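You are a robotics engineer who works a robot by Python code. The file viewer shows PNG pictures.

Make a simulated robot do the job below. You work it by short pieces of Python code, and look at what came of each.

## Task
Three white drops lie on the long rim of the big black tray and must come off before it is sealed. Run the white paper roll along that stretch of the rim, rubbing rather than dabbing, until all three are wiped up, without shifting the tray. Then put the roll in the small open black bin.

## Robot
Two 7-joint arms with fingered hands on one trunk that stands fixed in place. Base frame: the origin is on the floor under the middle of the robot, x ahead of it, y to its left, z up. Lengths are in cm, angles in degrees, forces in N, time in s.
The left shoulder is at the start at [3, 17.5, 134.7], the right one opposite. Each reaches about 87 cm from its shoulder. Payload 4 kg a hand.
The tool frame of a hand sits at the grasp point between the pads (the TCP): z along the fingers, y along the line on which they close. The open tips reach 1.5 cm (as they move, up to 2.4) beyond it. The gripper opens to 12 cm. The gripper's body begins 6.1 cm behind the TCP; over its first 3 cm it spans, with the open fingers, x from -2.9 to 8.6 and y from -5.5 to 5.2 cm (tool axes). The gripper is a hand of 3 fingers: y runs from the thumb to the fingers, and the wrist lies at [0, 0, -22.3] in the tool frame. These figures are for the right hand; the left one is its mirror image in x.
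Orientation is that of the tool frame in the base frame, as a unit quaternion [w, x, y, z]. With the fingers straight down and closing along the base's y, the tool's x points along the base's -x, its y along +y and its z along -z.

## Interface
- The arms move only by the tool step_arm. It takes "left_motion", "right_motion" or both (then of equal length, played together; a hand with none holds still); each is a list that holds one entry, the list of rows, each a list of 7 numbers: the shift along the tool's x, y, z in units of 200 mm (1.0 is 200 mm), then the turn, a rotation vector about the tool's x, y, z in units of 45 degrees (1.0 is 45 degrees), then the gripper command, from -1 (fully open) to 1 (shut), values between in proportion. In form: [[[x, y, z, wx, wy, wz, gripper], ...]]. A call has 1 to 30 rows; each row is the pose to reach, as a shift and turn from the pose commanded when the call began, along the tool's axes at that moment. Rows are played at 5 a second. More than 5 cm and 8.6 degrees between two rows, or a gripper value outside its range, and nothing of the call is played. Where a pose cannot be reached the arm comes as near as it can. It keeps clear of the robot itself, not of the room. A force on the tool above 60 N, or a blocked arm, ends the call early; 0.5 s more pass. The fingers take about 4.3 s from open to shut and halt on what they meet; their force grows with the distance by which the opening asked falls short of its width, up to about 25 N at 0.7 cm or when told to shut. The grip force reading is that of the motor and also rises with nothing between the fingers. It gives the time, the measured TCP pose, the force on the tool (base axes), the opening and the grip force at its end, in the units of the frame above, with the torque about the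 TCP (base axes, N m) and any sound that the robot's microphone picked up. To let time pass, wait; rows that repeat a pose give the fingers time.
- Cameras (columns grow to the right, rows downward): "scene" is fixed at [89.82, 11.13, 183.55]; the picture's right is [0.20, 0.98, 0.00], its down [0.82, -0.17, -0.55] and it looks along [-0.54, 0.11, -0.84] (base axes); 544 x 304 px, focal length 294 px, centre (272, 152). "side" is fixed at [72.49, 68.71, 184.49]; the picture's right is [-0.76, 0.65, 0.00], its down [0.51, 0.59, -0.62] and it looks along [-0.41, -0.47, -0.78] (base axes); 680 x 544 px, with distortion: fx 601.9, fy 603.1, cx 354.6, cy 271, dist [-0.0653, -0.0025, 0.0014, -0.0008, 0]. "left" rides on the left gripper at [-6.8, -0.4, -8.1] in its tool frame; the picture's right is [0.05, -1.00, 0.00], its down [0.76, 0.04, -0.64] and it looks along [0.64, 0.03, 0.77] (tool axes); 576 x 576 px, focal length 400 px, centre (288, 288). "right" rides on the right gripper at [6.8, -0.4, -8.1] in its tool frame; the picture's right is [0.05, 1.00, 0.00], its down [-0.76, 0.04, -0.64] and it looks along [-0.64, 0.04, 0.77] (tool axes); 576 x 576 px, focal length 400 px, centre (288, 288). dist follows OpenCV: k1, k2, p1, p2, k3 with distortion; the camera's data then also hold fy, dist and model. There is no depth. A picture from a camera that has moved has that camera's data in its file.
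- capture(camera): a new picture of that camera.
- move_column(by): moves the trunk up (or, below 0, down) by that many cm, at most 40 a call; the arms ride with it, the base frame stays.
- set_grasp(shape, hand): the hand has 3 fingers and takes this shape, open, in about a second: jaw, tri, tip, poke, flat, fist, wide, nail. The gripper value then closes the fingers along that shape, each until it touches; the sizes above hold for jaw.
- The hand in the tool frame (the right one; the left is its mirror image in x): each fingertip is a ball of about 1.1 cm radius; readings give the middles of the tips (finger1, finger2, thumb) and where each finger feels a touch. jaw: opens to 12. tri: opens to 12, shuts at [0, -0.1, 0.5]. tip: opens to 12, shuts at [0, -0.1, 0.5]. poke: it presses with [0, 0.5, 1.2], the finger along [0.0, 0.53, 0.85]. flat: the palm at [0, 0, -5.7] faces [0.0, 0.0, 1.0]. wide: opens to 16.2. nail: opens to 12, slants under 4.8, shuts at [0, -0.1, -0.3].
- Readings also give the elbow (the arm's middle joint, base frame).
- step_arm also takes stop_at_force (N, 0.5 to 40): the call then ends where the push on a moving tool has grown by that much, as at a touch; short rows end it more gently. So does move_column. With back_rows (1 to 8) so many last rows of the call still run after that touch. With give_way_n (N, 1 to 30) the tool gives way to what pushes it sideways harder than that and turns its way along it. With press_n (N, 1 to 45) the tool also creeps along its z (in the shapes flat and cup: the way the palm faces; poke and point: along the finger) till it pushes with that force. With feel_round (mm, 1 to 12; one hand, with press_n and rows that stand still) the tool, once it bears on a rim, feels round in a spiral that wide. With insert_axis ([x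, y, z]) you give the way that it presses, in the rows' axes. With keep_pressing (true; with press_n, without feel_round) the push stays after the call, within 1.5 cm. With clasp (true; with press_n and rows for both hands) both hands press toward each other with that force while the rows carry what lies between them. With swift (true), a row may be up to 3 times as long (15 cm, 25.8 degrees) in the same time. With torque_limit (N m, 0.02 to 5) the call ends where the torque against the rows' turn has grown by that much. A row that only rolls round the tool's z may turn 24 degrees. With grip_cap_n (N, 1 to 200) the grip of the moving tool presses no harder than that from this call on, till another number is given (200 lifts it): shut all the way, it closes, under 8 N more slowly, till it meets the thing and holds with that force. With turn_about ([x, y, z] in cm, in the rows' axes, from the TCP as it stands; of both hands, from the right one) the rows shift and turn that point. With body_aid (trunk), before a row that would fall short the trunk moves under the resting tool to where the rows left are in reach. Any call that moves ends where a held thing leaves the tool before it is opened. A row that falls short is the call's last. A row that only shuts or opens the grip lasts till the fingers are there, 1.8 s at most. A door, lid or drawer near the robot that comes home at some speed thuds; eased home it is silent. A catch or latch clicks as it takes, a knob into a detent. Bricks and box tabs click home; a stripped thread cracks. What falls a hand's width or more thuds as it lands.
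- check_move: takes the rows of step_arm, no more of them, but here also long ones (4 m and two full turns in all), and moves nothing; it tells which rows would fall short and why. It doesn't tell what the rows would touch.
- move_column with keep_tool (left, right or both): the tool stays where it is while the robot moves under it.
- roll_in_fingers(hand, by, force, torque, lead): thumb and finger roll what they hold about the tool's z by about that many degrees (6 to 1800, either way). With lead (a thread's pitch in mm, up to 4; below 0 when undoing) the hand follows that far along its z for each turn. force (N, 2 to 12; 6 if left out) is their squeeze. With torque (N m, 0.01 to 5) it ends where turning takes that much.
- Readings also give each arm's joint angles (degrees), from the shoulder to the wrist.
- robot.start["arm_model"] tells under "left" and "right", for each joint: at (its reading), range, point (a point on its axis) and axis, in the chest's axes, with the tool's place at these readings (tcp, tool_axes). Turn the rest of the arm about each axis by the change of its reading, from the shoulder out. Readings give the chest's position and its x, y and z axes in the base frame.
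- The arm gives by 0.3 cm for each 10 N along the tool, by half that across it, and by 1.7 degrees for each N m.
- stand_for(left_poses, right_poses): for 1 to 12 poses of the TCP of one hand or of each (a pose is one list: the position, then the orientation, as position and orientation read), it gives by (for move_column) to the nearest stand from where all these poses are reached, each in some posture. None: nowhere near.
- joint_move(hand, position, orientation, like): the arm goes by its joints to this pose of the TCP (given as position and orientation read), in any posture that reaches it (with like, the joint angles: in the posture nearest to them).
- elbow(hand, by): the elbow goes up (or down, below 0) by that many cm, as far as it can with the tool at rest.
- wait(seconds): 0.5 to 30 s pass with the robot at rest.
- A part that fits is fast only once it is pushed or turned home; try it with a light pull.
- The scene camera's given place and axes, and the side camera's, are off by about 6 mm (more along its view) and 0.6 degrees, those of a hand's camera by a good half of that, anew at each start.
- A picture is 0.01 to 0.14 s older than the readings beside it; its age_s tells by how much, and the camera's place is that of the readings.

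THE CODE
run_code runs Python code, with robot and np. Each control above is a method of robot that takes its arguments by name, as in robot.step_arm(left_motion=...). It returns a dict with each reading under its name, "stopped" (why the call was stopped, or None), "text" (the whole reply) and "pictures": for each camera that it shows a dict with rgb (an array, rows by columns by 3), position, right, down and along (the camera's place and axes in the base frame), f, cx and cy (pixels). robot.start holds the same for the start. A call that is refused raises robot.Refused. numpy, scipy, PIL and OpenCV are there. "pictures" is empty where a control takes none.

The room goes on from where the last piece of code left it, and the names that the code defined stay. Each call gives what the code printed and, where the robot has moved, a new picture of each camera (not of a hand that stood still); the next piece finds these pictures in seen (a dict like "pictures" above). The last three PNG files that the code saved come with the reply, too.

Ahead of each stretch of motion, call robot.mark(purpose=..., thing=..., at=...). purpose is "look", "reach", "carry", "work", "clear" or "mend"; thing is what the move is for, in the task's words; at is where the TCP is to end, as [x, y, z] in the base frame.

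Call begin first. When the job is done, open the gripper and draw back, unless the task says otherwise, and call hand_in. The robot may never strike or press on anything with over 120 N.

Request:
begin()

```text
The code runs in /workdir/runs/start0.
t: 0.0
left_position: [28.93, 43.49, 129.63]
left_orientation: [0.0, 0.0, 1.0, 0.0]
left_ft_force: [0.8, -0.4, 0.8]
left_ft_torque: [-0.01, -0.04, 0.02]
left_finger_gap: 12.01
left_grasp_force: 0.0
left_shape: jaw
left_fingertips: [[-1.54, 7.11, 0.51], [1.54, 7.08, 0.44], [0.03, -7.22, 0.34]]
left_joint angles: [32.9, -2.7, -2.3, 115.1, -19.6, 57.3, 63.9]
left_elbow: [4.67, 30.07, 165.68]
right_position: [44.3, 6.56, 134.33]
right_orientation: [0.0, -0.002, 1.0, 0.0]
right_ft_force: [-0.6, -0.3, -0.3]
right_ft_torque: [-0.02, 0.02, 0.0]
right_finger_gap: 12.0
right_grasp_force: 0.1
right_shape: jaw
right_fingertips: [[1.48, 7.05, 0.54], [-1.49, 6.99, 0.55], [0.01, -7.2, 0.22]]
right_joint angles: [-38.4, 36.4, -3.4, 83.7, -14.9, 72.4, -48.5]
right_elbow: [20.82, -13.04, 162.57]
trunk travel left (down, up): [-40.9, 13.1]
chest position: [-0.01, 0.04, 134.59]
chest axes: [[1.0, 0.0004, -0.0003], [-0.0004, 1.0, -0.0001], [0.0003, 0.0001, 1.0]]
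at 0 s; pictures: scene, right, left, side
```

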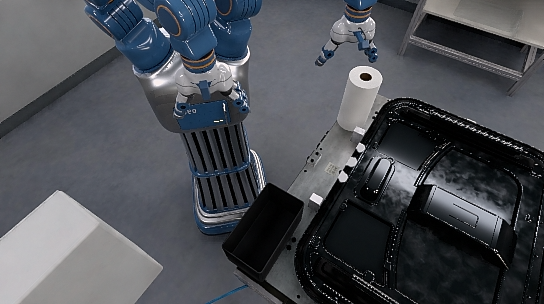

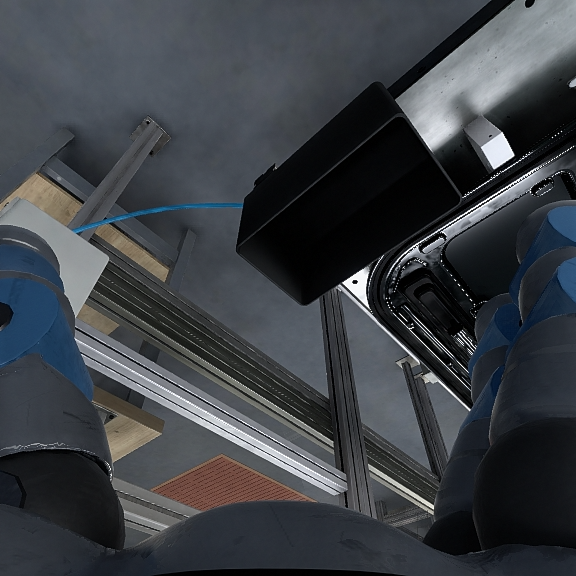

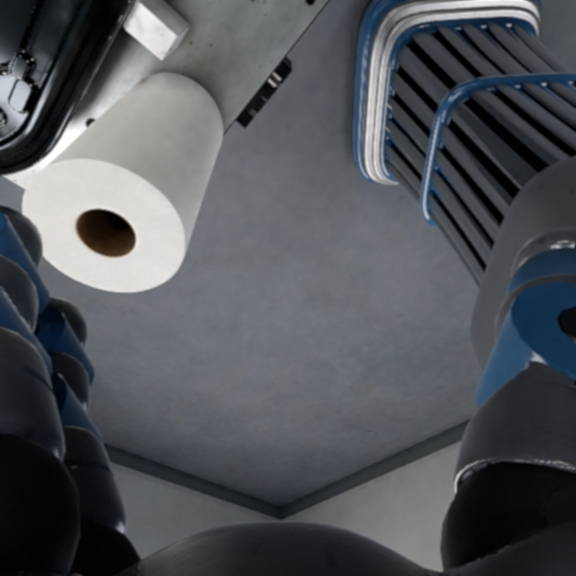

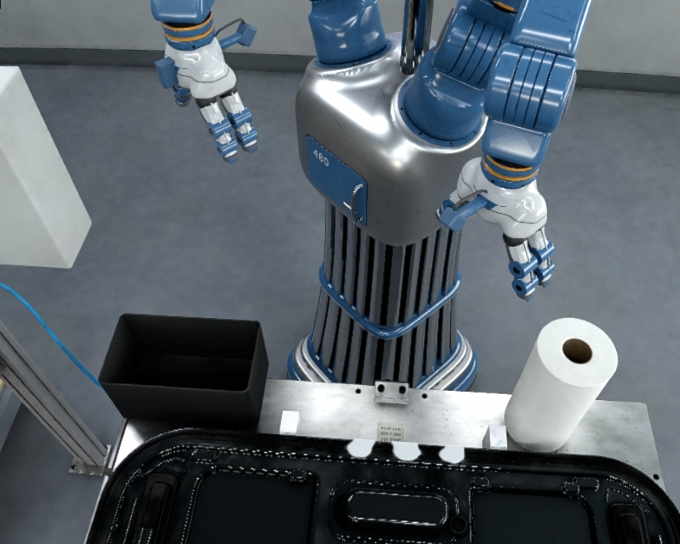

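```python
import numpy as np, cv2
from PIL import Image
S=robot.start
print(S.keys())
P=S['pictures']
for k,v in P.items():
    print(k,{a:(b if a!='rgb' else b.shape) for a,b in v.items()})
print(S['arm_model'])
def crop(p,box,sc,name,gamma=1.0):
    im=p['rgb'] if isinstance(p,dict) else p
    x0,y0,x1,y1=box
    c=im[y0:y1,x0:x1]
    c=(255*(c/255.)**gamma).astype(np.uint8)
    c=cv2.resize(c,None,fx=sc,fy=sc,interpolation=cv2.INTER_CUBIC)
    Image.fromarray(c).save(name)
crop(P['side'],(320,290,680,544),3,'a.png',0.7)
crop(P['scene'],(210,50,430,304),4,'b.png',0.7)
crop(P['side'],(70,290,400,544),3,'c.png',0.6)
```

```text
dict_keys(['stopped', 'text', 't', 'left_position', 'left_orientation', 'left_ft_force', 'left_ft_torque', 'left_finger_gap', 'left_grasp_force', 'left_shape', 'left_fingertips', 'left_joint angles', 'left_elbow', 'right_position', 'right_orientation', 'right_ft_force', 'right_ft_torque', 'right_finger_gap', 'right_grasp_force', 'right_shape', 'right_fingertips', 'right_joint angles', 'right_elbow', 'trunk travel left (down, up)', 'chest position', 'chest axes', 'pictures', 'arm_model'])
scene {'position': array([ 89.82,  11.13, 183.55]), 'right': array([0.2034, 0.9791, 0.    ]), 'down': array([ 0.8181, -0.17  , -0.5494]), 'along': array([-0.5379,  0.1118, -0.8356]), 'f': 294.5, 'cx': 272.0, 'cy': 152.0, 'age_s': 0.074, 'rgb': (304, 544, 3)}
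right {'position': array([ 37.55,   6.09, 142.56]), 'right': array([-0.0547,  0.9985,  0.0015]), 'down': array([0.7639, 0.0409, 0.6441]), 'along': array([ 0.6431,  0.0364, -0.7649]), 'f': 399.9, 'cx': 288.0, 'cy': 288.0, 'age_s': 0.021, 'rgb': (576, 576, 3)}
left {'position': array([ 35.75,  43.03, 137.68]), 'right': array([-5.400e-02, -9.986e-01,  4.000e-04]), 'down': array([-0.764 ,  0.0416,  0.6439]), 'along': array([-0.643 ,  0.0345, -0.7651]), 'f': 399.9, 'cx': 288.0, 'cy': 288.0, 'age_s': 0.024, 'rgb': (576, 576, 3)}
side {'position': array([ 72.49,  68.71, 184.49]), 'right': array([-0.7562,  0.6543,  0.    ]), 'down': array([ 0.512 ,  0.5916, -0.6228]), 'along': array([-0.4075, -0.4709, -0.7824]), 'f': 601.9, 'cx': 354.6, 'cy': 271.0, 'fy': 603.1, 'dist': array([-0.0653, -0.0025,  0.0014, -0.0008,  0.    ]), 'model': 'radial', 'age_s': 0.107, 'rgb': (544, 680, 3)}
{'left': {'at': [32.91, -2.71, -2.33, 115.08, -19.57, 57.3, 63.93], 'range': [[-129.0, 129.0], [-84.0, 118.0], [-147.0, 147.0], [2.0, 147.0], [-164.0, 164.0], [-115.0, 115.0], [-172.0, 172.0]], 'point': [[2.97, 12.01, -15.01], [2.96, 17.49, 0.02], [2.56, 20.67, 9.48], [4.57, 30.09, 30.99], [13.11, 35.62, 28.54], [28.9, 43.35, 17.26], [28.91, 43.35, 10.26]], 'axis': [[-0.0003, 0.3428, 0.9394], [-0.5432, 0.7887, -0.288], [0.04, -0.3183, -0.9471], [-0.5769, 0.7666, -0.282], [-0.7559, -0.3701, 0.54], [-0.4398, 0.8981, -0.0001], [-0.0003, -0.0001, 1.0]], 'slides': [False, False, False, False, False, False, False], 'tcp': [28.91, 43.36, -5.0], 'tool_axes': [[-1.0, -0.0004, -0.0003], [-0.0004, 1.0, 0.0001], [0.0003, 0.0001, -1.0]]}, 'right': {'at': [-38.41, 36.42, -3.39, 83.67, -14.89, 72.4, -48.51], 'range': [[-129.0, 129.0], [-84.0, 118.0], [-147.0, 147.0], [2.0, 147.0], [-164.0, 164.0], [-115.0, 115.0], [-172.0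, 172.0]], 'point': [[2.97, -12.02, -15.01], [2.96, -17.51, 0.02], [7.6, -16.8, 8.83], [20.83, -12.9, 27.95], [29.25, -6.68, 28.3], [44.15, 6.53, 22.0], [44.15, 6.54, 15.0]], 'axis': [[0.0003, 0.343, -0.9394], [-0.6214, 0.736, 0.2686], [0.465, 0.0705, 0.8825], [-0.583, 0.7746, 0.2452], [0.7135, 0.6325, -0.3016], [-0.6633, 0.7483, 0.0002], [0.0005, 0.0007, -1.0]], 'slides': [False, False, False, False, False, False, False], 'tcp': [44.16, 6.55, -0.26], 'tool_axes': [[-1.0, -0.0011, -0.0005], [-0.0011, 1.0, 0.0007], [0.0005, 0.0007, -1.0]]}}
at 0 s; pictures: a.png, b.png, c.png
```

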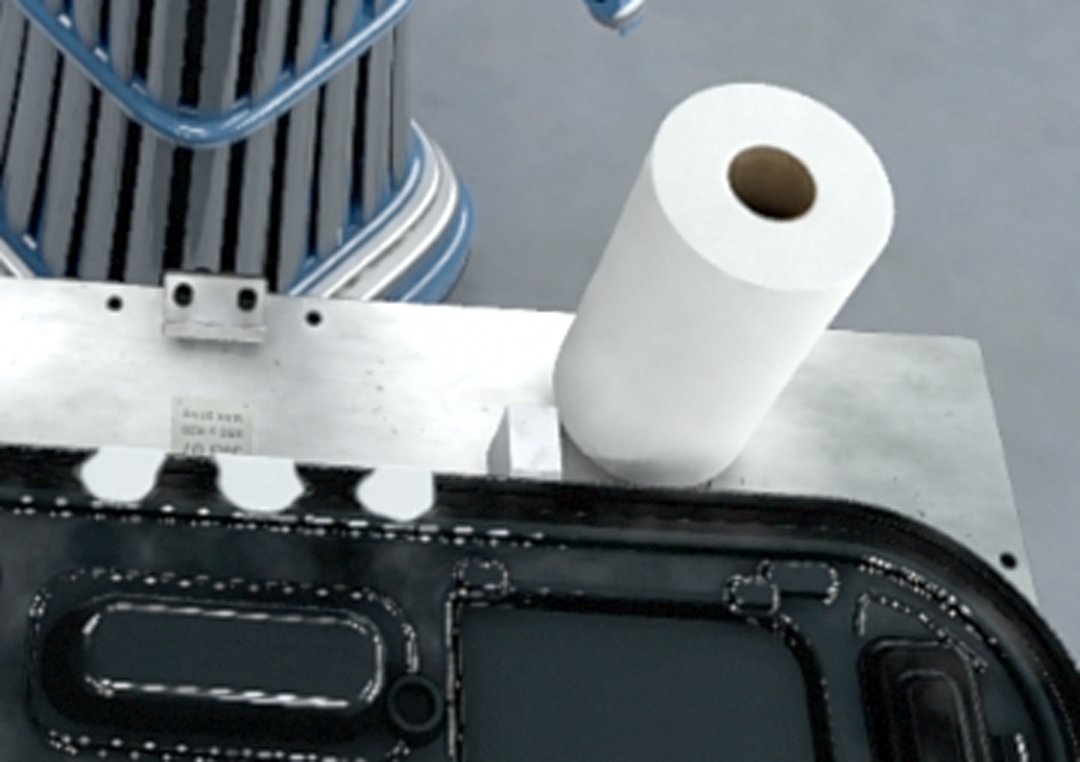

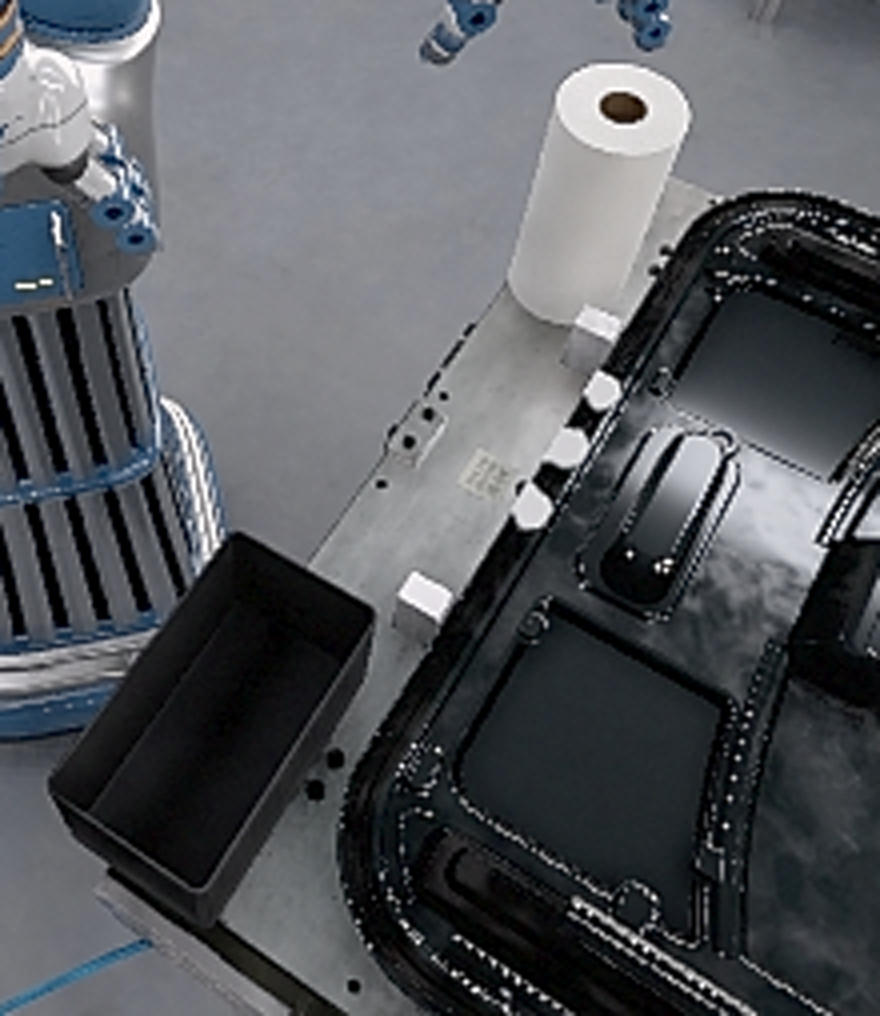

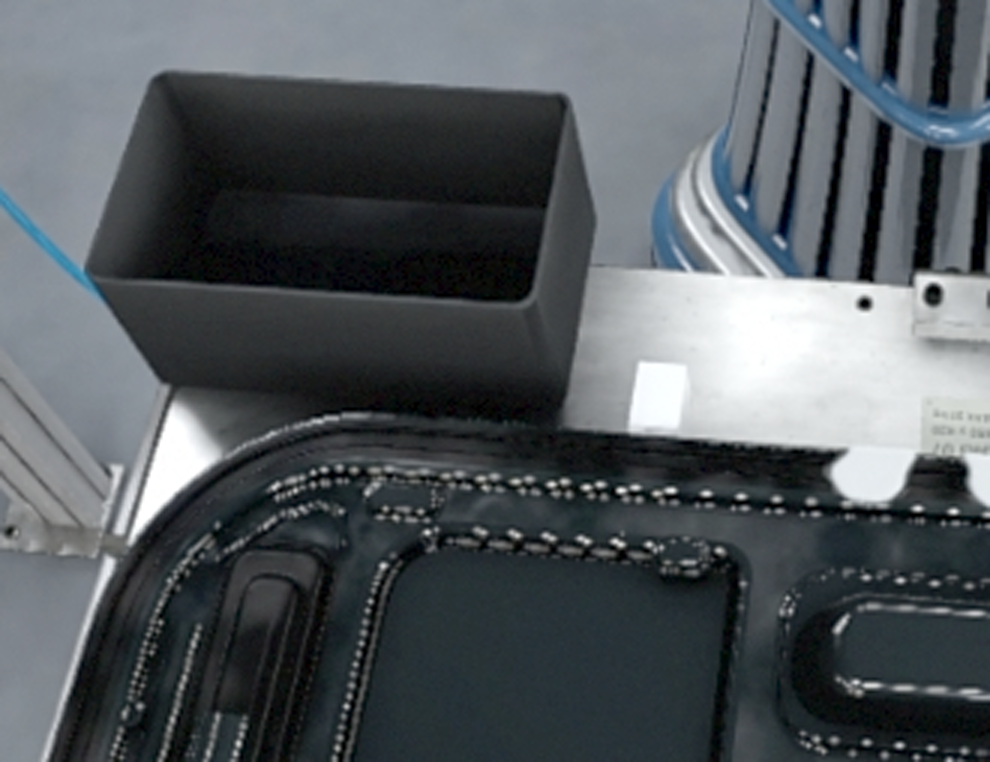

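```python
from scipy.spatial.transform import Rotation as Rot
from scipy.optimize import least_squares
def Kof(p): return np.array([[p['f'],0,p['cx']],[0,p.get('fy',p['f']),p['cy']],[0,0,1.]])
def ray(p,uv):
    if 'dist' in p:
        n=cv2.undistortPoints(np.array([[uv]],float),Kof(p),np.array(p['dist'],float))[0,0]
    else:
        n=[(uv[0]-p['cx'])/p['f'],(uv[1]-p['cy'])/p['f']]
    d=n[0]*np.array(p['right'])+n[1]*np.array(p['down'])+np.array(p['along'])
    return np.array(p['position'],float),d/np.linalg.norm(d)
def proj(p,X):
    X=np.atleast_2d(np.array(X,float))-p['position']
    c=np.stack([X@p['right'],X@p['down'],X@p['along']],1)
    uv,_=cv2.projectPoints(c,np.zeros(3),np.zeros(3),Kof(p),np.array(p.get('dist',np.zeros(5)),float))
    return uv[:,0]
def tri(obs):
    A=np.zeros((3,3));b=np.zeros(3)
    for p,uv in obs:
        o,d=ray(p,uv);M=np.eye(3)-np.outer(d,d);A+=M;b+=M@o
    X=np.linalg.solve(A,b)
    return X.round(2),[ (proj(p,X)[0]-uv).round(1) for p,uv in obs]
def onz(p,uv,z):
    o,d=ray(p,uv);return o+d*(z-o[2])/d[2]
sc,sd,L,Rr=P['scene'],P['side'],P['left'],P['right']
A=lambda x,y:(320+x/3,290+y/3)
B=lambda x,y:(210+x/4,50+y/4)
C=lambda x,y:(70+x/3,290+y/3)
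print('rolltop',tri([(sd,A(772,183)),(sc,B(623,107)),(L,(106,233))]))
print('rolltop',tri([(sd,A(772,183)),(sc,B(623,107))]))
print('d1',tri([(sd,A(397,492)),(sc,B(602,390))]))
print('d2',tri([(sd,A(260,484)),(sc,B(568,448))]))
print('d3',tri([(sd,A(121,475)),(sc,B(533,507))]))
print('bin1',tri([(sd,C(567,95)),(sc,B(235,533)),(Rr,(377,82))]))
print('bin2',tri([(sd,C(530,305)),(sc,B(374,610)),(Rr,(461,199))]))
print('bin3',tri([(sd,C(87,274)),(sc,B(200,893)),(Rr,(304,305))]))
print('bin4',tri([(sd,C(160,72)),(sc,B(48,787)),(Rr,(237,250))]))
crop(P['left'],(0,0,330,330),3,'a.png',0.8)
crop(P['right'],(220,50,576,400),3,'b.png',0.5)
```

```text
rolltop (array([ 21.98,  56.84, 114.41]), [array([ 0.9, -0.6]), array([-2. ,  0.3]), array([-10.4,  -2.4])])
rolltop (array([ 22.81,  56.98, 115.29]), [array([-0.1,  0.2]), array([-0. , -0.1])])
d1 (array([39.82, 52.73, 99.31]), [array([-0.5,  1. ]), array([-0.2, -0.4])])
d2 (array([44.52, 47.95, 98.93]), [array([-0.7,  1.4]), array([-0.3, -0.6])])
d3 (array([49.37, 43.15, 99.04]), [array([-0.6,  1.2]), array([-0.3, -0.5])])
bin1 (array([ 47.47,  16.71, 100.3 ]), [array([5.3, 2.4]), array([-6.7,  0.9]), array([13.3,  9.5])])
bin2 (array([ 57.31,  26.71, 102.92]), [array([1.1, 1.1]), array([-2.1,  0.7]), array([4.7, 1.3])])
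bin3 (array([ 73.76,  10.68, 103.07]), [array([0.1, 1.8]), array([-2.4, -0.3]), array([3., 1.])])
bin4 (array([ 65.05,   1.96, 103.29]), [array([-0.3,  1.5]), array([-2. , -0.5]), array([3.2, 0.6])])
at 0 s; pictures: a.png, b.png
```

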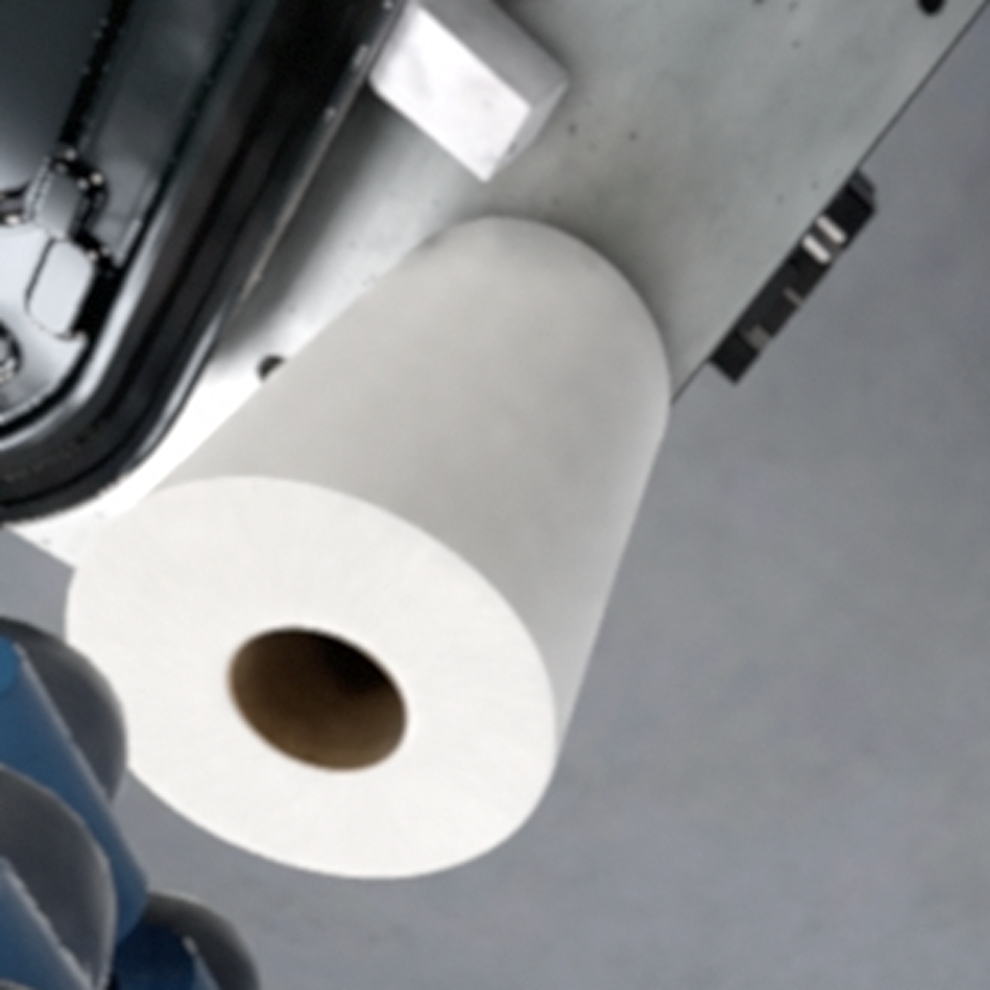

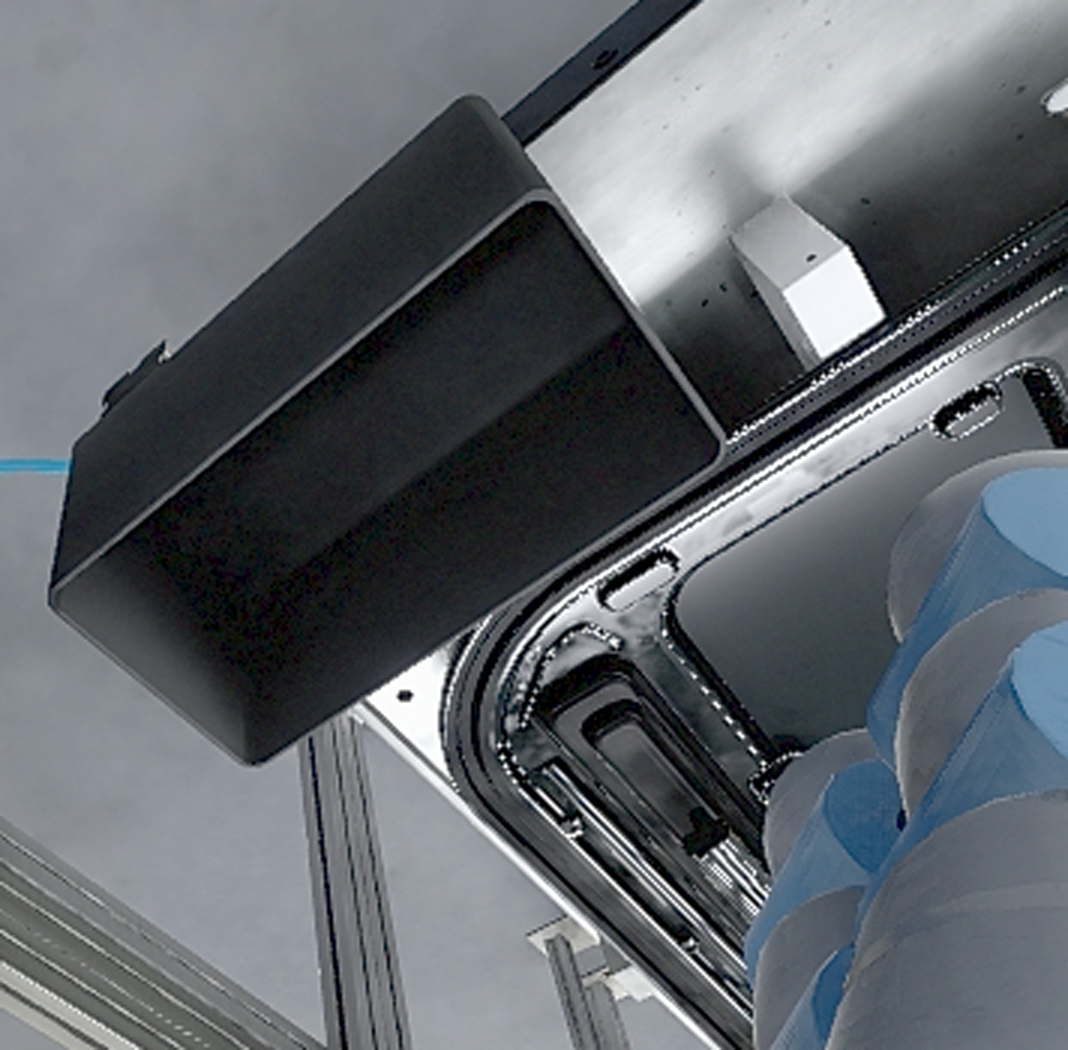

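```python
def gcrop(p,box,s,gamma=1.0,step=10,pts=None):
    im=p['rgb']; x0,y0,x1,y1=box
    c=(255*(im[y0:y1,x0:x1]/255.)**gamma).astype(np.uint8)
    c=cv2.resize(c,None,fx=s,fy=s,interpolation=cv2.INTER_CUBIC).copy()
    for x in range((x0//step+1)*step,x1,step):
        cv2.line(c,(int((x-x0)*s),0),(int((x-x0)*s),8),(255,255,0),1);cv2.putText(c,str(x),(int((x-x0)*s)-12,20),0,0.4,(255,255,0),1)
    for y in range((y0//step+1)*step,y1,step):
        cv2.line(c,(0,int((y-y0)*s)),(8,int((y-y0)*s)),(255,255,0),1);cv2.putText(c,str(y),(10,int((y-y0)*s)+4),0,0.4,(255,255,0),1)
    if pts is not None:
        for u,v in pts: cv2.circle(c,(int(round((u-x0)*s)),int(round((v-y0)*s))),2,(255,0,0),-1)
    return c
def RofQ(q): return Rot.from_quat([q[1],q[2],q[3],q[0]]).as_matrix()
def QofR(R):
    q=Rot.from_matrix(R).as_quat();return [q[3],q[0],q[1],q[2]]
tips=[]
for h in('left','right'):
    R=RofQ(S[h+'_orientation']);tips+=list(np.array(S[h+'_position'])+np.array(S[h+'_fingertips'])@R.T)
tips=np.array(tips);print(tips)
a=gcrop(sd,(470,220,570,320),6,0.8,pts=proj(sd,tips));b=gcrop(sd,(160,75,260,175),6,0.8,pts=proj(sd,tips))
c=gcrop(sc,(295,0,395,100),6,0.8,pts=proj(sc,tips));d=gcrop(sc,(160,50,260,150),6,0.8,pts=proj(sc,tips))
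Image.fromarray(np.vstack([np.hstack([a,b]),np.hstack([c,d])])).save('a.png')
Image.fromarray(gcrop(sc,(280,110,390,220),10,0.8)).save('b.png')
Image.fromarray(gcrop(sd,(265,365,525,475),6,1.3)).save('c.png')
```

```text
[[ 30.47        50.6        129.12      ]
 [ 27.39        50.57       129.19      ]
 [ 28.9         36.27       129.29      ]
 [ 42.79181195  13.60402362 133.79      ]
 [ 45.76202819  13.55590406 133.78      ]
 [ 44.31879996  -0.6399824  134.11      ]]
at 0 s; pictures: a.png, b.png, c.png
```

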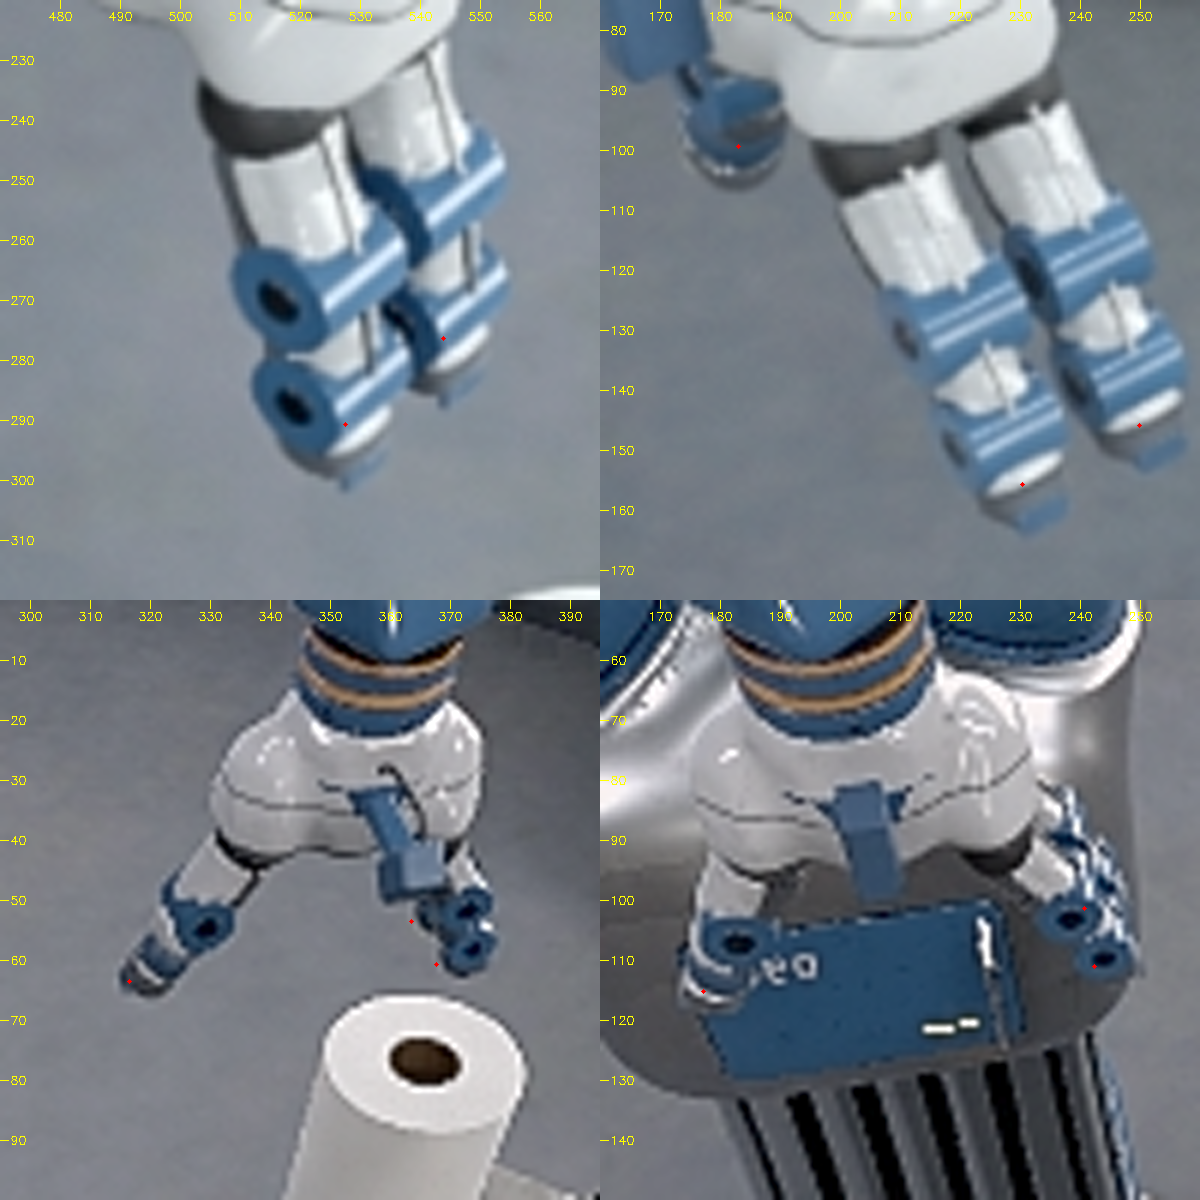

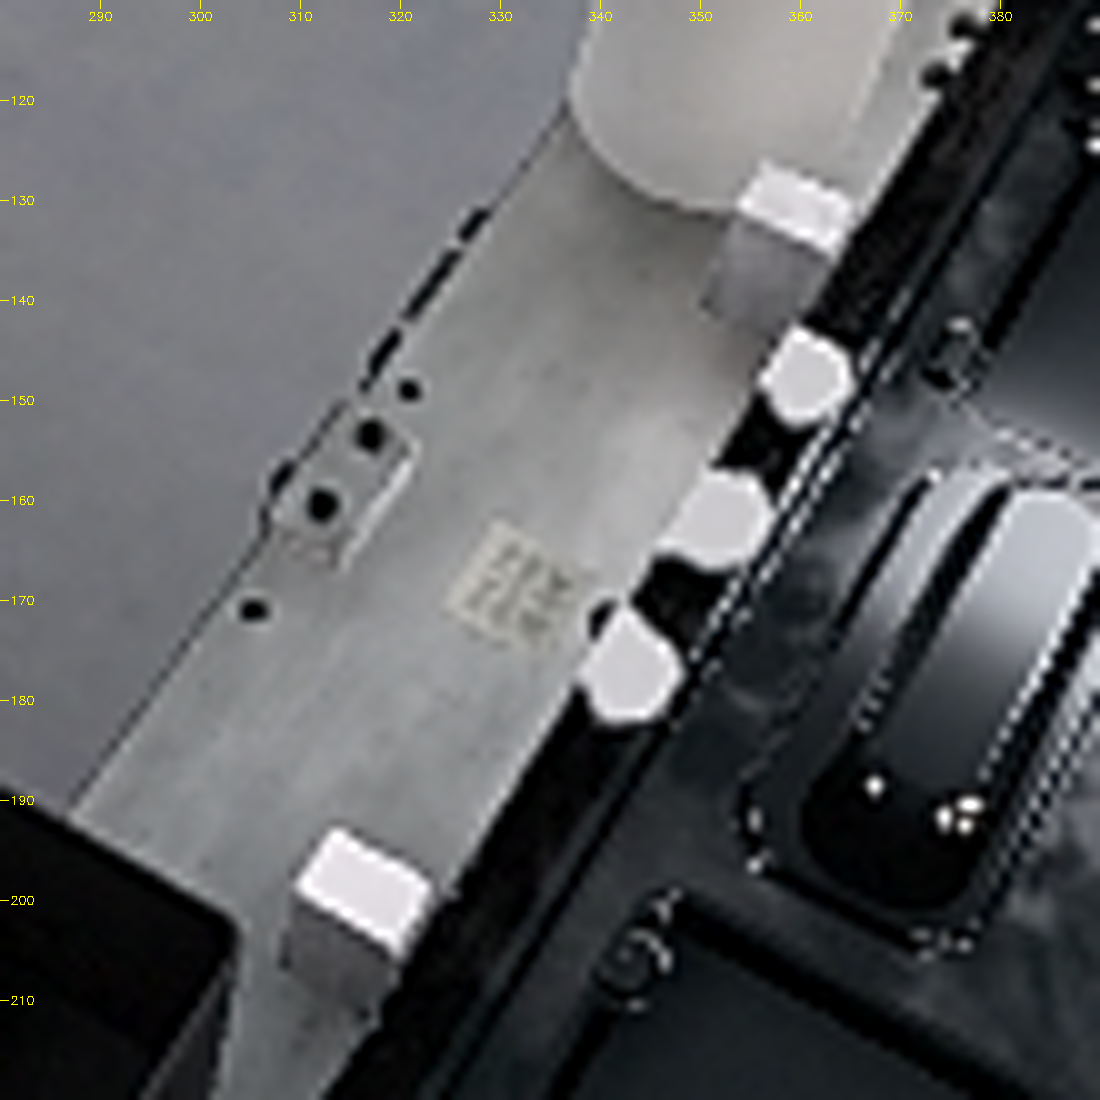

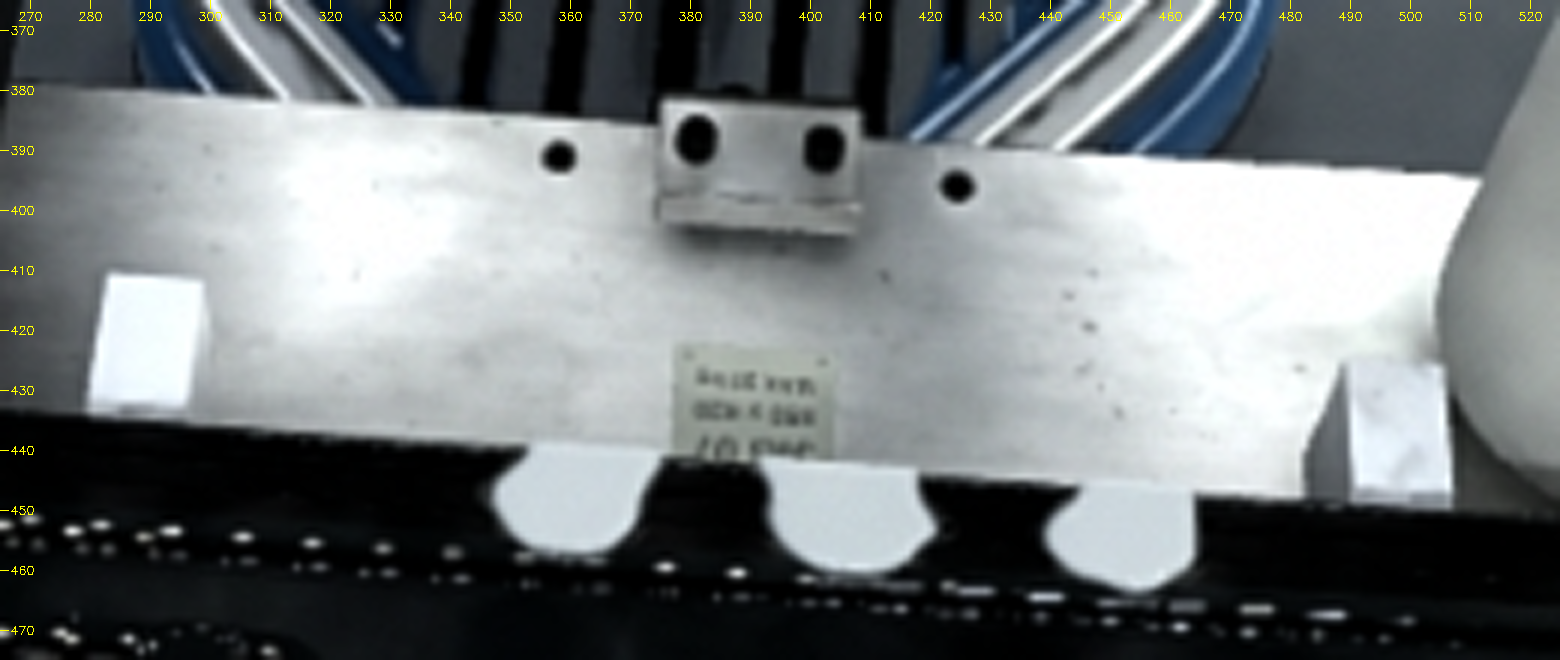

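```python
Sb=lambda x,y:(280+x/10,110+y/10)
Sc=lambda x,y:(265+x/6,365+y/6)
Lc=lambda x,y:(x/3,y/3)
Rc=lambda x,y:(220+x/3,50+y/3)
obs={
'rolltop':{'side':A(772,183),'scene':(365.8,76.9),'left':Lc(318,697)},
'h1':{'side':Sc(559,157),'scene':Sb(253,610)},
'h2':{'side':Sc(957,186),'scene':Sb(409,390),'left':Lc(932,2)},
'b1':{'side':Sc(696,138),'scene':Sb(322,505)},
'b2':{'side':Sc(824,148),'scene':Sb(370,435)},
'k1a':{'side':Sc(1345,361),'scene':Sb(737,207),'left':Lc(531,108)},
'k1b':{'side':Sc(1442,365),'scene':Sb(767,160),'left':Lc(487,181)},
'k2a':{'side':Sc(108,273),'scene':Sb(295,886),'right':Rc(783,292)},
'k2b':{'side':Sc(203,279),'scene':Sb(335,827),'right':Rc(848,245)},
'bin1':{'side':C(567,95),'scene':B(235,533),'right':Rc(541,192)},
'bin2':{'side':C(530,305),'scene':B(374,610),'right':Rc(724,447)},
'bin3':{'side':C(87,274),'scene':B(200,893),'right':Rc(251,765)},
'bin4':{'side':C(160,72),'scene':B(48,787),'right':Rc(51,600)},
'h3':{'scene':B(353,986),'right':Rc(405,695)},
'd1':{'side':Sc(1124,532),'scene':Sb(806,377)},
'd2':{'side':Sc(846,513),'scene':Sb(718,519)},
'd3':{'side':Sc(573,496),'scene':Sb(629,672)},
}
fixed=[('scene',tips[2],(319.3,62.5),1.0),('scene',tips[5],(178.6,113.8),1.2),
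('side',tips[5],(182,99),2.),('side',tips[0],(526,290.5),2.),('side',tips[4],(228,152.5),2.),('side',tips[3],(247.5,142.5),2.)]
cams=['scene','side','left','right']
def adj(p,v):
    q=dict(p);R=Rot.from_rotvec(np.radians(v[3:])).as_matrix()
    q['position']=p['position']+v[:3]
    for k in('right','down','along'):q[k]=R@p[k]
    return q
names=list(obs)
X0=np.array([tri([(P[c],uv) for c,uv in obs[n].items()])[0] for n in names])
def res(x):
    cv=x[:24].reshape(4,6);X=x[24:].reshape(-1,3);r=[]
    Q={c:adj(P[c],cv[i]) for i,c in enumerate(cams)}
    for i,c in enumerate(cams):
        s=1 if i<2 else .55
        r+=list(cv[i,:3]/(.5*s))+list(cv[i,3:]/(.45*s))
    for n,Xn in zip(names,X):
        for c,uv in obs[n].items(): r+=list((proj(Q[c],Xn)[0]-uv)/(0.4 if c=='scene' else 0.7))
    for c,Xn,uv,s in fixed: r+=list((proj(Q[c],Xn)[0]-uv)/s)
    return np.array(r)
sol=least_squares(res,np.r_[np.zeros(24),X0.ravel()])
cv=sol.x[:24].reshape(4,6);XX=dict(zip(names,sol.x[24:].reshape(-1,3)))
print(sol.cost);print(cv.round(2))
for n in names:print(n,XX[n].round(2))
Q={c:adj(P[c],cv[i]) for i,c in enumerate(cams)}
zt=XX['rolltop'][2]
def circ(pts):
    pts=np.array(pts)[:,:2]
    s=least_squares(lambda v:np.linalg.norm(pts-v[:2],axis=1)-v[2],[*pts.mean(0),5]);return s.x.round(2),np.abs(s.fun).max().round(2)
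print('left top',circ([onz(Q['left'],Lc(*u),zt) for u in[(66,610),(100,525),(160,488),(240,476),(340,490),(450,548),(525,635),(555,740),(520,825),(450,868),(370,878),(260,858),(170,808)]]))
print('side top',circ([onz(Q['side'],A(*u),zt) for u in[(651,160),(680,104),(750,83),(830,108),(880,160),(893,215),(865,272),(795,291),(720,268),(670,220)]]))
for z in(88,89,90,91,92):
    print(z,[np.linalg.norm(onz(Q['left'],Lc(*u),z)[:2]-XX['rolltop'][:2]).round(2) for u in[(450,228),(500,216),(570,232),(630,280),(665,350)]],
     [np.linalg.norm(onz(Q['scene'],Sb(*u),z)[:2]-XX['rolltop'][:2]).round(2) for u in[(575,120),(610,170),(660,200),(720,211)]])
for a,b in(('bin1','bin2'),('bin2','bin3'),('bin3','bin4'),('bin4','bin1'),('d1','d3'),('h2','h1'),('k1a','k2a')):
    d=XX[b]-XX[a];print(a,b,np.linalg.norm(d).round(2),np.degrees(np.arctan2(d[1],d[0])).round(1))
```

```text
8.922117390146889
[[-0.23  0.01 -0.51 -0.45  0.02  0.25]
 [-0.16  0.24  0.1   0.16 -0.06  0.12]
 [ 0.13  0.02  0.08 -0.01 -0.07 -0.03]
 [-0.1   0.16 -0.09  0.16  0.12 -0.02]]
rolltop [ 21.21  56.94 113.19]
h1 [40.19 32.76 89.95]
h2 [32.17 41.02 90.07]
b1 [37.7  35.77 92.33]
b2 [35.13 38.34 92.25]
k1a [30.77 53.11 96.45]
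k1b [28.99 54.87 96.54]
k2a [53.6  29.93 96.22]
k2b [51.76 31.76 96.17]
bin1 [ 48.65  17.75 102.64]
bin2 [ 57.16  26.62 102.5 ]
bin3 [ 73.7   10.55 102.6 ]
bin4 [ 65.01   1.79 102.79]
h3 [79.54 20.13 89.84]
d1 [38.7  52.61 96.96]
d2 [43.58 47.62 96.84]
d3 [48.48 42.76 96.7 ]
left top (array([21.06, 57.  ,  5.62]), np.float64(0.07))
side top (array([21.18, 56.95,  5.54]), np.float64(0.07))
88 [np.float64(5.34), np.float64(5.18), np.float64(5.05), np.float64(5.04), np.float64(5.17)] [np.float64(5.04), np.float64(4.24), np.float64(3.89), np.float64(3.89)]
89 [np.float64(5.4), np.float64(5.37), np.float64(5.34), np.float64(5.34), np.float64(5.36)] [np.float64(5.25), np.float64(4.87), np.float64(4.7), np.float64(4.64)]
90 [np.float64(5.49), np.float64(5.57), np.float64(5.63), np.float64(5.63), np.float64(5.56)] [np.float64(5.57), np.float64(5.55), np.float64(5.52), np.float64(5.41)]
91 [np.float64(5.6), np.float64(5.79), np.float64(5.93), np.float64(5.93), np.float64(5.78)] [np.float64(6.01), np.float64(6.26), np.float64(6.34), np.float64(6.2)]
92 [np.float64(5.73), np.float64(6.01), np.float64(6.22), np.float64(6.23), np.float64(6.01)] [np.float64(6.52), np.float64(7.0), np.float64(7.16), np.float64(7.0)]
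bin1 bin2 12.29 46.2
bin2 bin3 23.06 -44.2
bin3 bin4 12.34 -134.8
bin4 bin1 22.86 135.7
d1 d3 13.89 -45.2
h2 h1 11.51 -45.8
k1a k2a 32.54 -45.4
at 0 s; pictures: none, as the robot has not moved
```

```python
def onplane(p,uv,n,c):
    o,d=ray(p,uv);n=np.array(n,float);return o+d*(c-o@n)/(d@n)
pr=np.array(S['right_position']);pl=np.array(S['left_position']);Rd=RofQ(S['left_orientation'])
for nm,uv,x in[('th joint',(183.2,107.1),1.25),('th base',(183,93),0),('f pip',(238.3,103),2.7),('f dip',(244,109.7),2.6),('f base',(227,92),1.5)]:
    print('R',nm,((onplane(Q['scene'],uv,[1,0,0],pr[0]+x)-pr)@Rd).round(1))
for nm,uv,x in[('th joint',(329.5,54.6),1.25),('th base',(336,42),0),('f pip',(373.3,51.7),2.7),('f dip',(373.7,58),2.6)]:
    print('L',nm,((onplane(Q['scene'],uv,[1,0,0],pl[0]+x)-pl)@Rd).round(1))
# top-down rectified views of the bin mouth
u=np.array([np.cos(np.radians(-45.3)),np.sin(np.radians(-45.3)),0]);w=np.array([-u[1],u[0],0])
bc=np.mean([XX['bin%d'%i] for i in(1,2,3,4)],0);print(bc)
def rect(p,c,hu,hw,s,gamma=0.5):
    a,b=np.meshgrid(np.arange(-hu,hu,1/s),np.arange(hw,-hw,-1/s))
    X=c+a[...,None]*u+b[...,None]*w
    uv=(proj(p,X.reshape(-1,3))-0.5).reshape(*a.shape,2).astype(np.float32)
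    im=cv2.remap((255*(p['rgb']/255.)**gamma).astype(np.uint8),uv[...,0],uv[...,1],cv2.INTER_CUBIC)
    for k in range(-int(hu),int(hu)+1):
        cv2.line(im,(int((k+hu)*s),int(hw*s)-3),(int((k+hu)*s),int(hw*s)+3),(255,255,0),1)
    for k in range(-int(hw),int(hw)+1):
        cv2.line(im,(int(hu*s)-3,int((k+hw)*s)),(int(hu*s)+3,int((k+hw)*s)),(255,255,0),1)
    return im
Image.fromarray(rect(Q['right'],bc,14,9,40)).save('a.png')
Image.fromarray(rect(Q['side'],bc,14,9,40)).save('b.png')
Image.fromarray(rect(Q['scene'],bc,14,9,40)).save('c.png')
for nm,p,uv in[('bot1',Q['right'],Rc(468,97)),('bot4',Q['right'],Rc(75,447)),('bot3',Q['side'],C(165,385)),('bot3',Q['scene'],B(215,922)),('edge',Q['right'],Rc(530,148)),('edge',Q['right'],Rc(700,2))]:
    X=onz(p,uv,90)-bc;print(nm,(X@u).round(2),(X@w).round(2))
```

```text
R th joint [-1.2 -5.6 -3. ]
R th base [ 0.  -4.9 -5.7]
R f pip [-2.7  5.7 -3.3]
R f dip [-2.6  6.7 -0.9]
R f base [-1.5  3.9 -5.7]
L th joint [-1.2 -5.3 -2.8]
L th base [ 0.  -3.6 -5.5]
L f pip [-2.7  6.2 -2.9]
L f dip [-2.6  7.  -0.7]
[ 61.127251    14.17633196 102.62997309]
bot1 -11.17 -6.36
bot4 11.52 -6.0
bot3 11.09 6.66
bot3 10.74 6.64
edge -12.01 -3.06
edge -19.64 -3.25
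at 0 s; pictures: a.png, b.png, c.png
```

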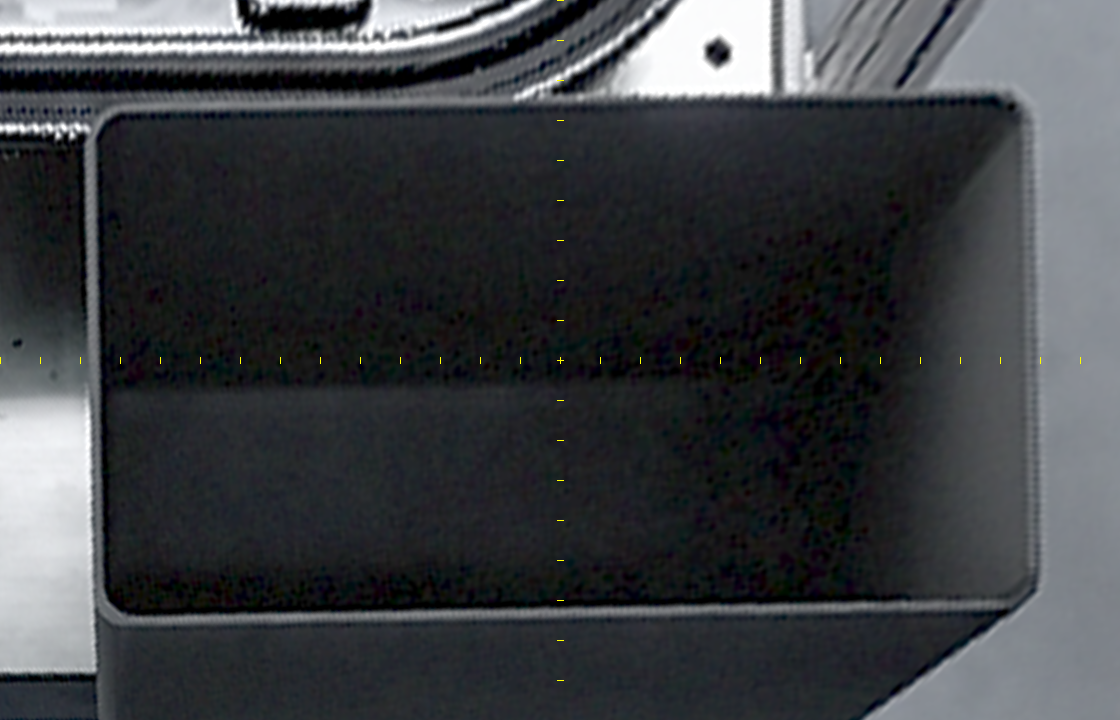

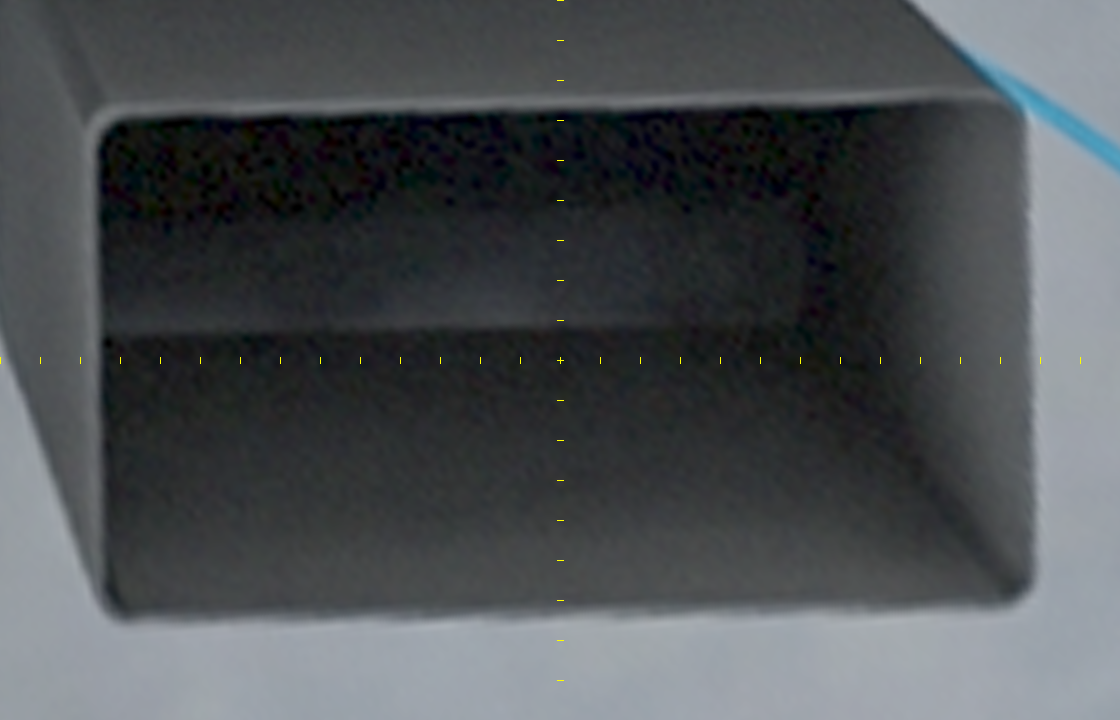

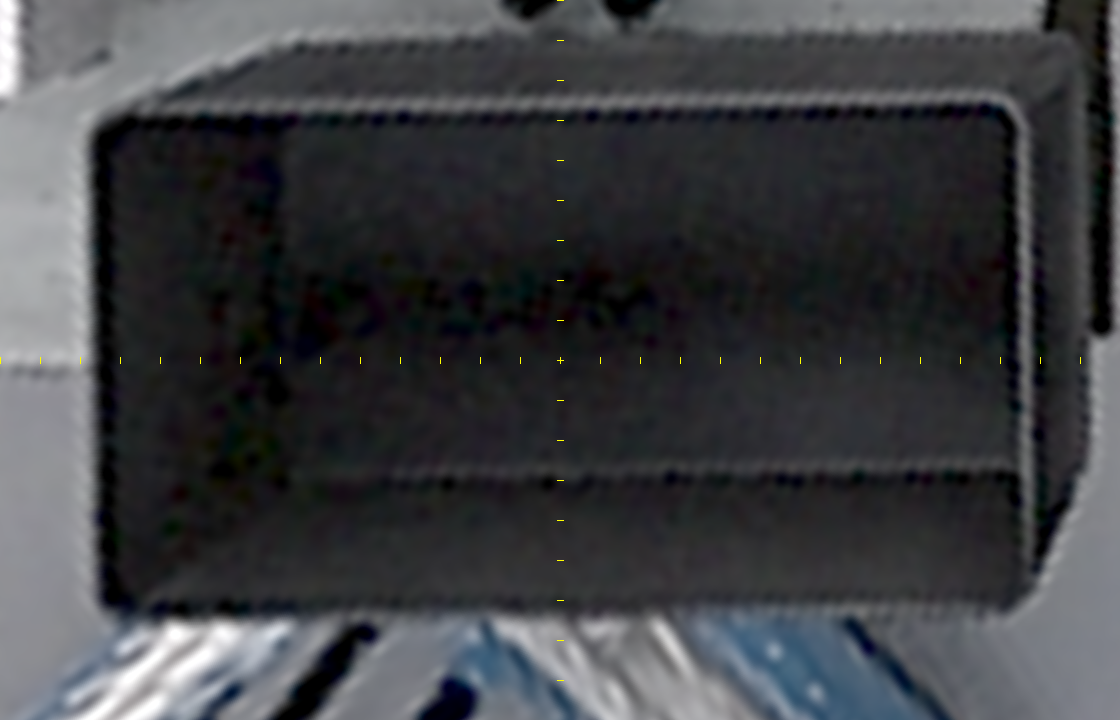

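```python
from scipy.spatial.transform import Slerp
def Rside(psi):
    a=np.radians(psi);z=np.array([np.cos(a),np.sin(a),0]);x=np.array([0,0,-1.]);return np.stack([x,np.cross(z,x),z],1)
def rows_from(p0,R0,poses,g):
    gs=g if hasattr(g,'__len__') else [g]*len(poses)
    return [[*map(float,R0.T@(np.array(p)-p0)/20),*map(float,np.degrees(Rot.from_matrix(R0.T@R).as_rotvec())/45),float(gi)] for (p,R),gi in zip(poses,gs)]
def steps(rows):
    r=np.vstack([np.zeros(7),rows]);return (np.linalg.norm(np.diff(r[:,:3],axis=0),axis=1).max()*20).round(2),(np.linalg.norm(np.diff(r[:,3:6],axis=0),axis=1).max()*45).round(2)
def bez(Ps,t):
    Ps=[np.array(p,float) for p in Ps]
    while len(Ps)>1:Ps=[a*(1-t)+b*t for a,b in zip(Ps,Ps[1:])]
    return Ps[0]
ease=lambda t:t*t*(3-2*t)
def slerp(Ra,Rb,t):return Ra@Rot.from_rotvec(Rot.from_matrix(Ra.T@Rb).as_rotvec()*t).as_matrix()
rc=np.array([21.12,56.97]);ZG=107.3
cp=np.array(S['left_position']);cR=RofQ(S['left_orientation'])
psi=35;Rg=Rside(psi)
pre=np.r_[rc,ZG]-Rg[:,2]*10.5
N=20
ctrl=[cp,[17,46,128],pre+[-1.5,-1,10],pre]
poses=[(bez(ctrl,ease((i+1)/N)),slerp(cR,Rg,ease((i+1)/N))) for i in range(N)]
hp=np.array([[x,y,z] for x in(-2.7,2.7) for y,z in[(9.2,-1),(7.1,.5),(6,-3),(4,-6),(0,-7)]]+[[0,-9.3,-1],[0,-7.2,.3],[0,-5.5,-3],[-7.5,0,-7]])
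def clr(p,R):
    X=p+hp@R.T;dr=np.linalg.norm(X[:,:2]-rc,axis=1)-5.6;dz=X[:,2]-113.2
    return (np.where((dr>0)&(dz>0),np.hypot(dr,dz),np.maximum(dr,dz))-1.2).min().round(1)
print([float(clr(*q)) for q in poses])
rows=rows_from(cp,cR,poses,-1);print(steps(rows))
G=np.r_[rc,ZG]-Rg[:,2]*0.8
more=[(G,Rg),(G+[0,0,9],Rg),(np.r_[XX['d1'][:2],116],Rside(45)),(np.r_[XX['d1'][:2],114],Rside(45)),(np.r_[XX['d3'][:2],114]+4*u,Rside(45)),(np.r_[XX['d3'][:2],123]+4*u,Rside(35)),(np.r_[bc[:2],123]-2*u,Rside(-10)),(np.r_[bc[:2],107.6]-2*u,Rside(-10)),(np.r_[bc[:2],109]-2*u-10*Rside(-10)[:,2],Rside(-10))]
r=robot.check_move(left_motion=[rows_from(cp,cR,poses+more,-1)]);print(r['text'])
print(robot.stand_for(left_poses=[[*map(float,p),*map(float,QofR(R))] for p,R in [poses[-1]]+more])['text'])
```

```text
[14.9, 14.7, 14.3, 13.8, 13.2, 12.3, 11.1, 9.7, 8.2, 6.9, 5.8, 5.2, 5.2, 4.9, 4.7, 4.9, 5.2, 5.4, 5.4, 5.5]
(np.float64(2.33), np.float64(7.12))
left hand would fall short: row 9, 10, 11, 12, 13, 14, 15, 16, 17, 18, 19, 20, 21 (row 9: joint 4 at its end (1 is at the shoulder); short by 0.9 cm and 3.0 degrees; another posture of the arm reaches the last pose; with body_aid the robot looks for a place from which the rows are in reach)
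left fingertips at the last pose, as now bent (base frame): [[51.6, 24.1, 110.5], [51.6, 24.1, 107.5], [48.9, 10.1, 109.0]]
by: 0.0
at 0 s; pictures: scene, side
```

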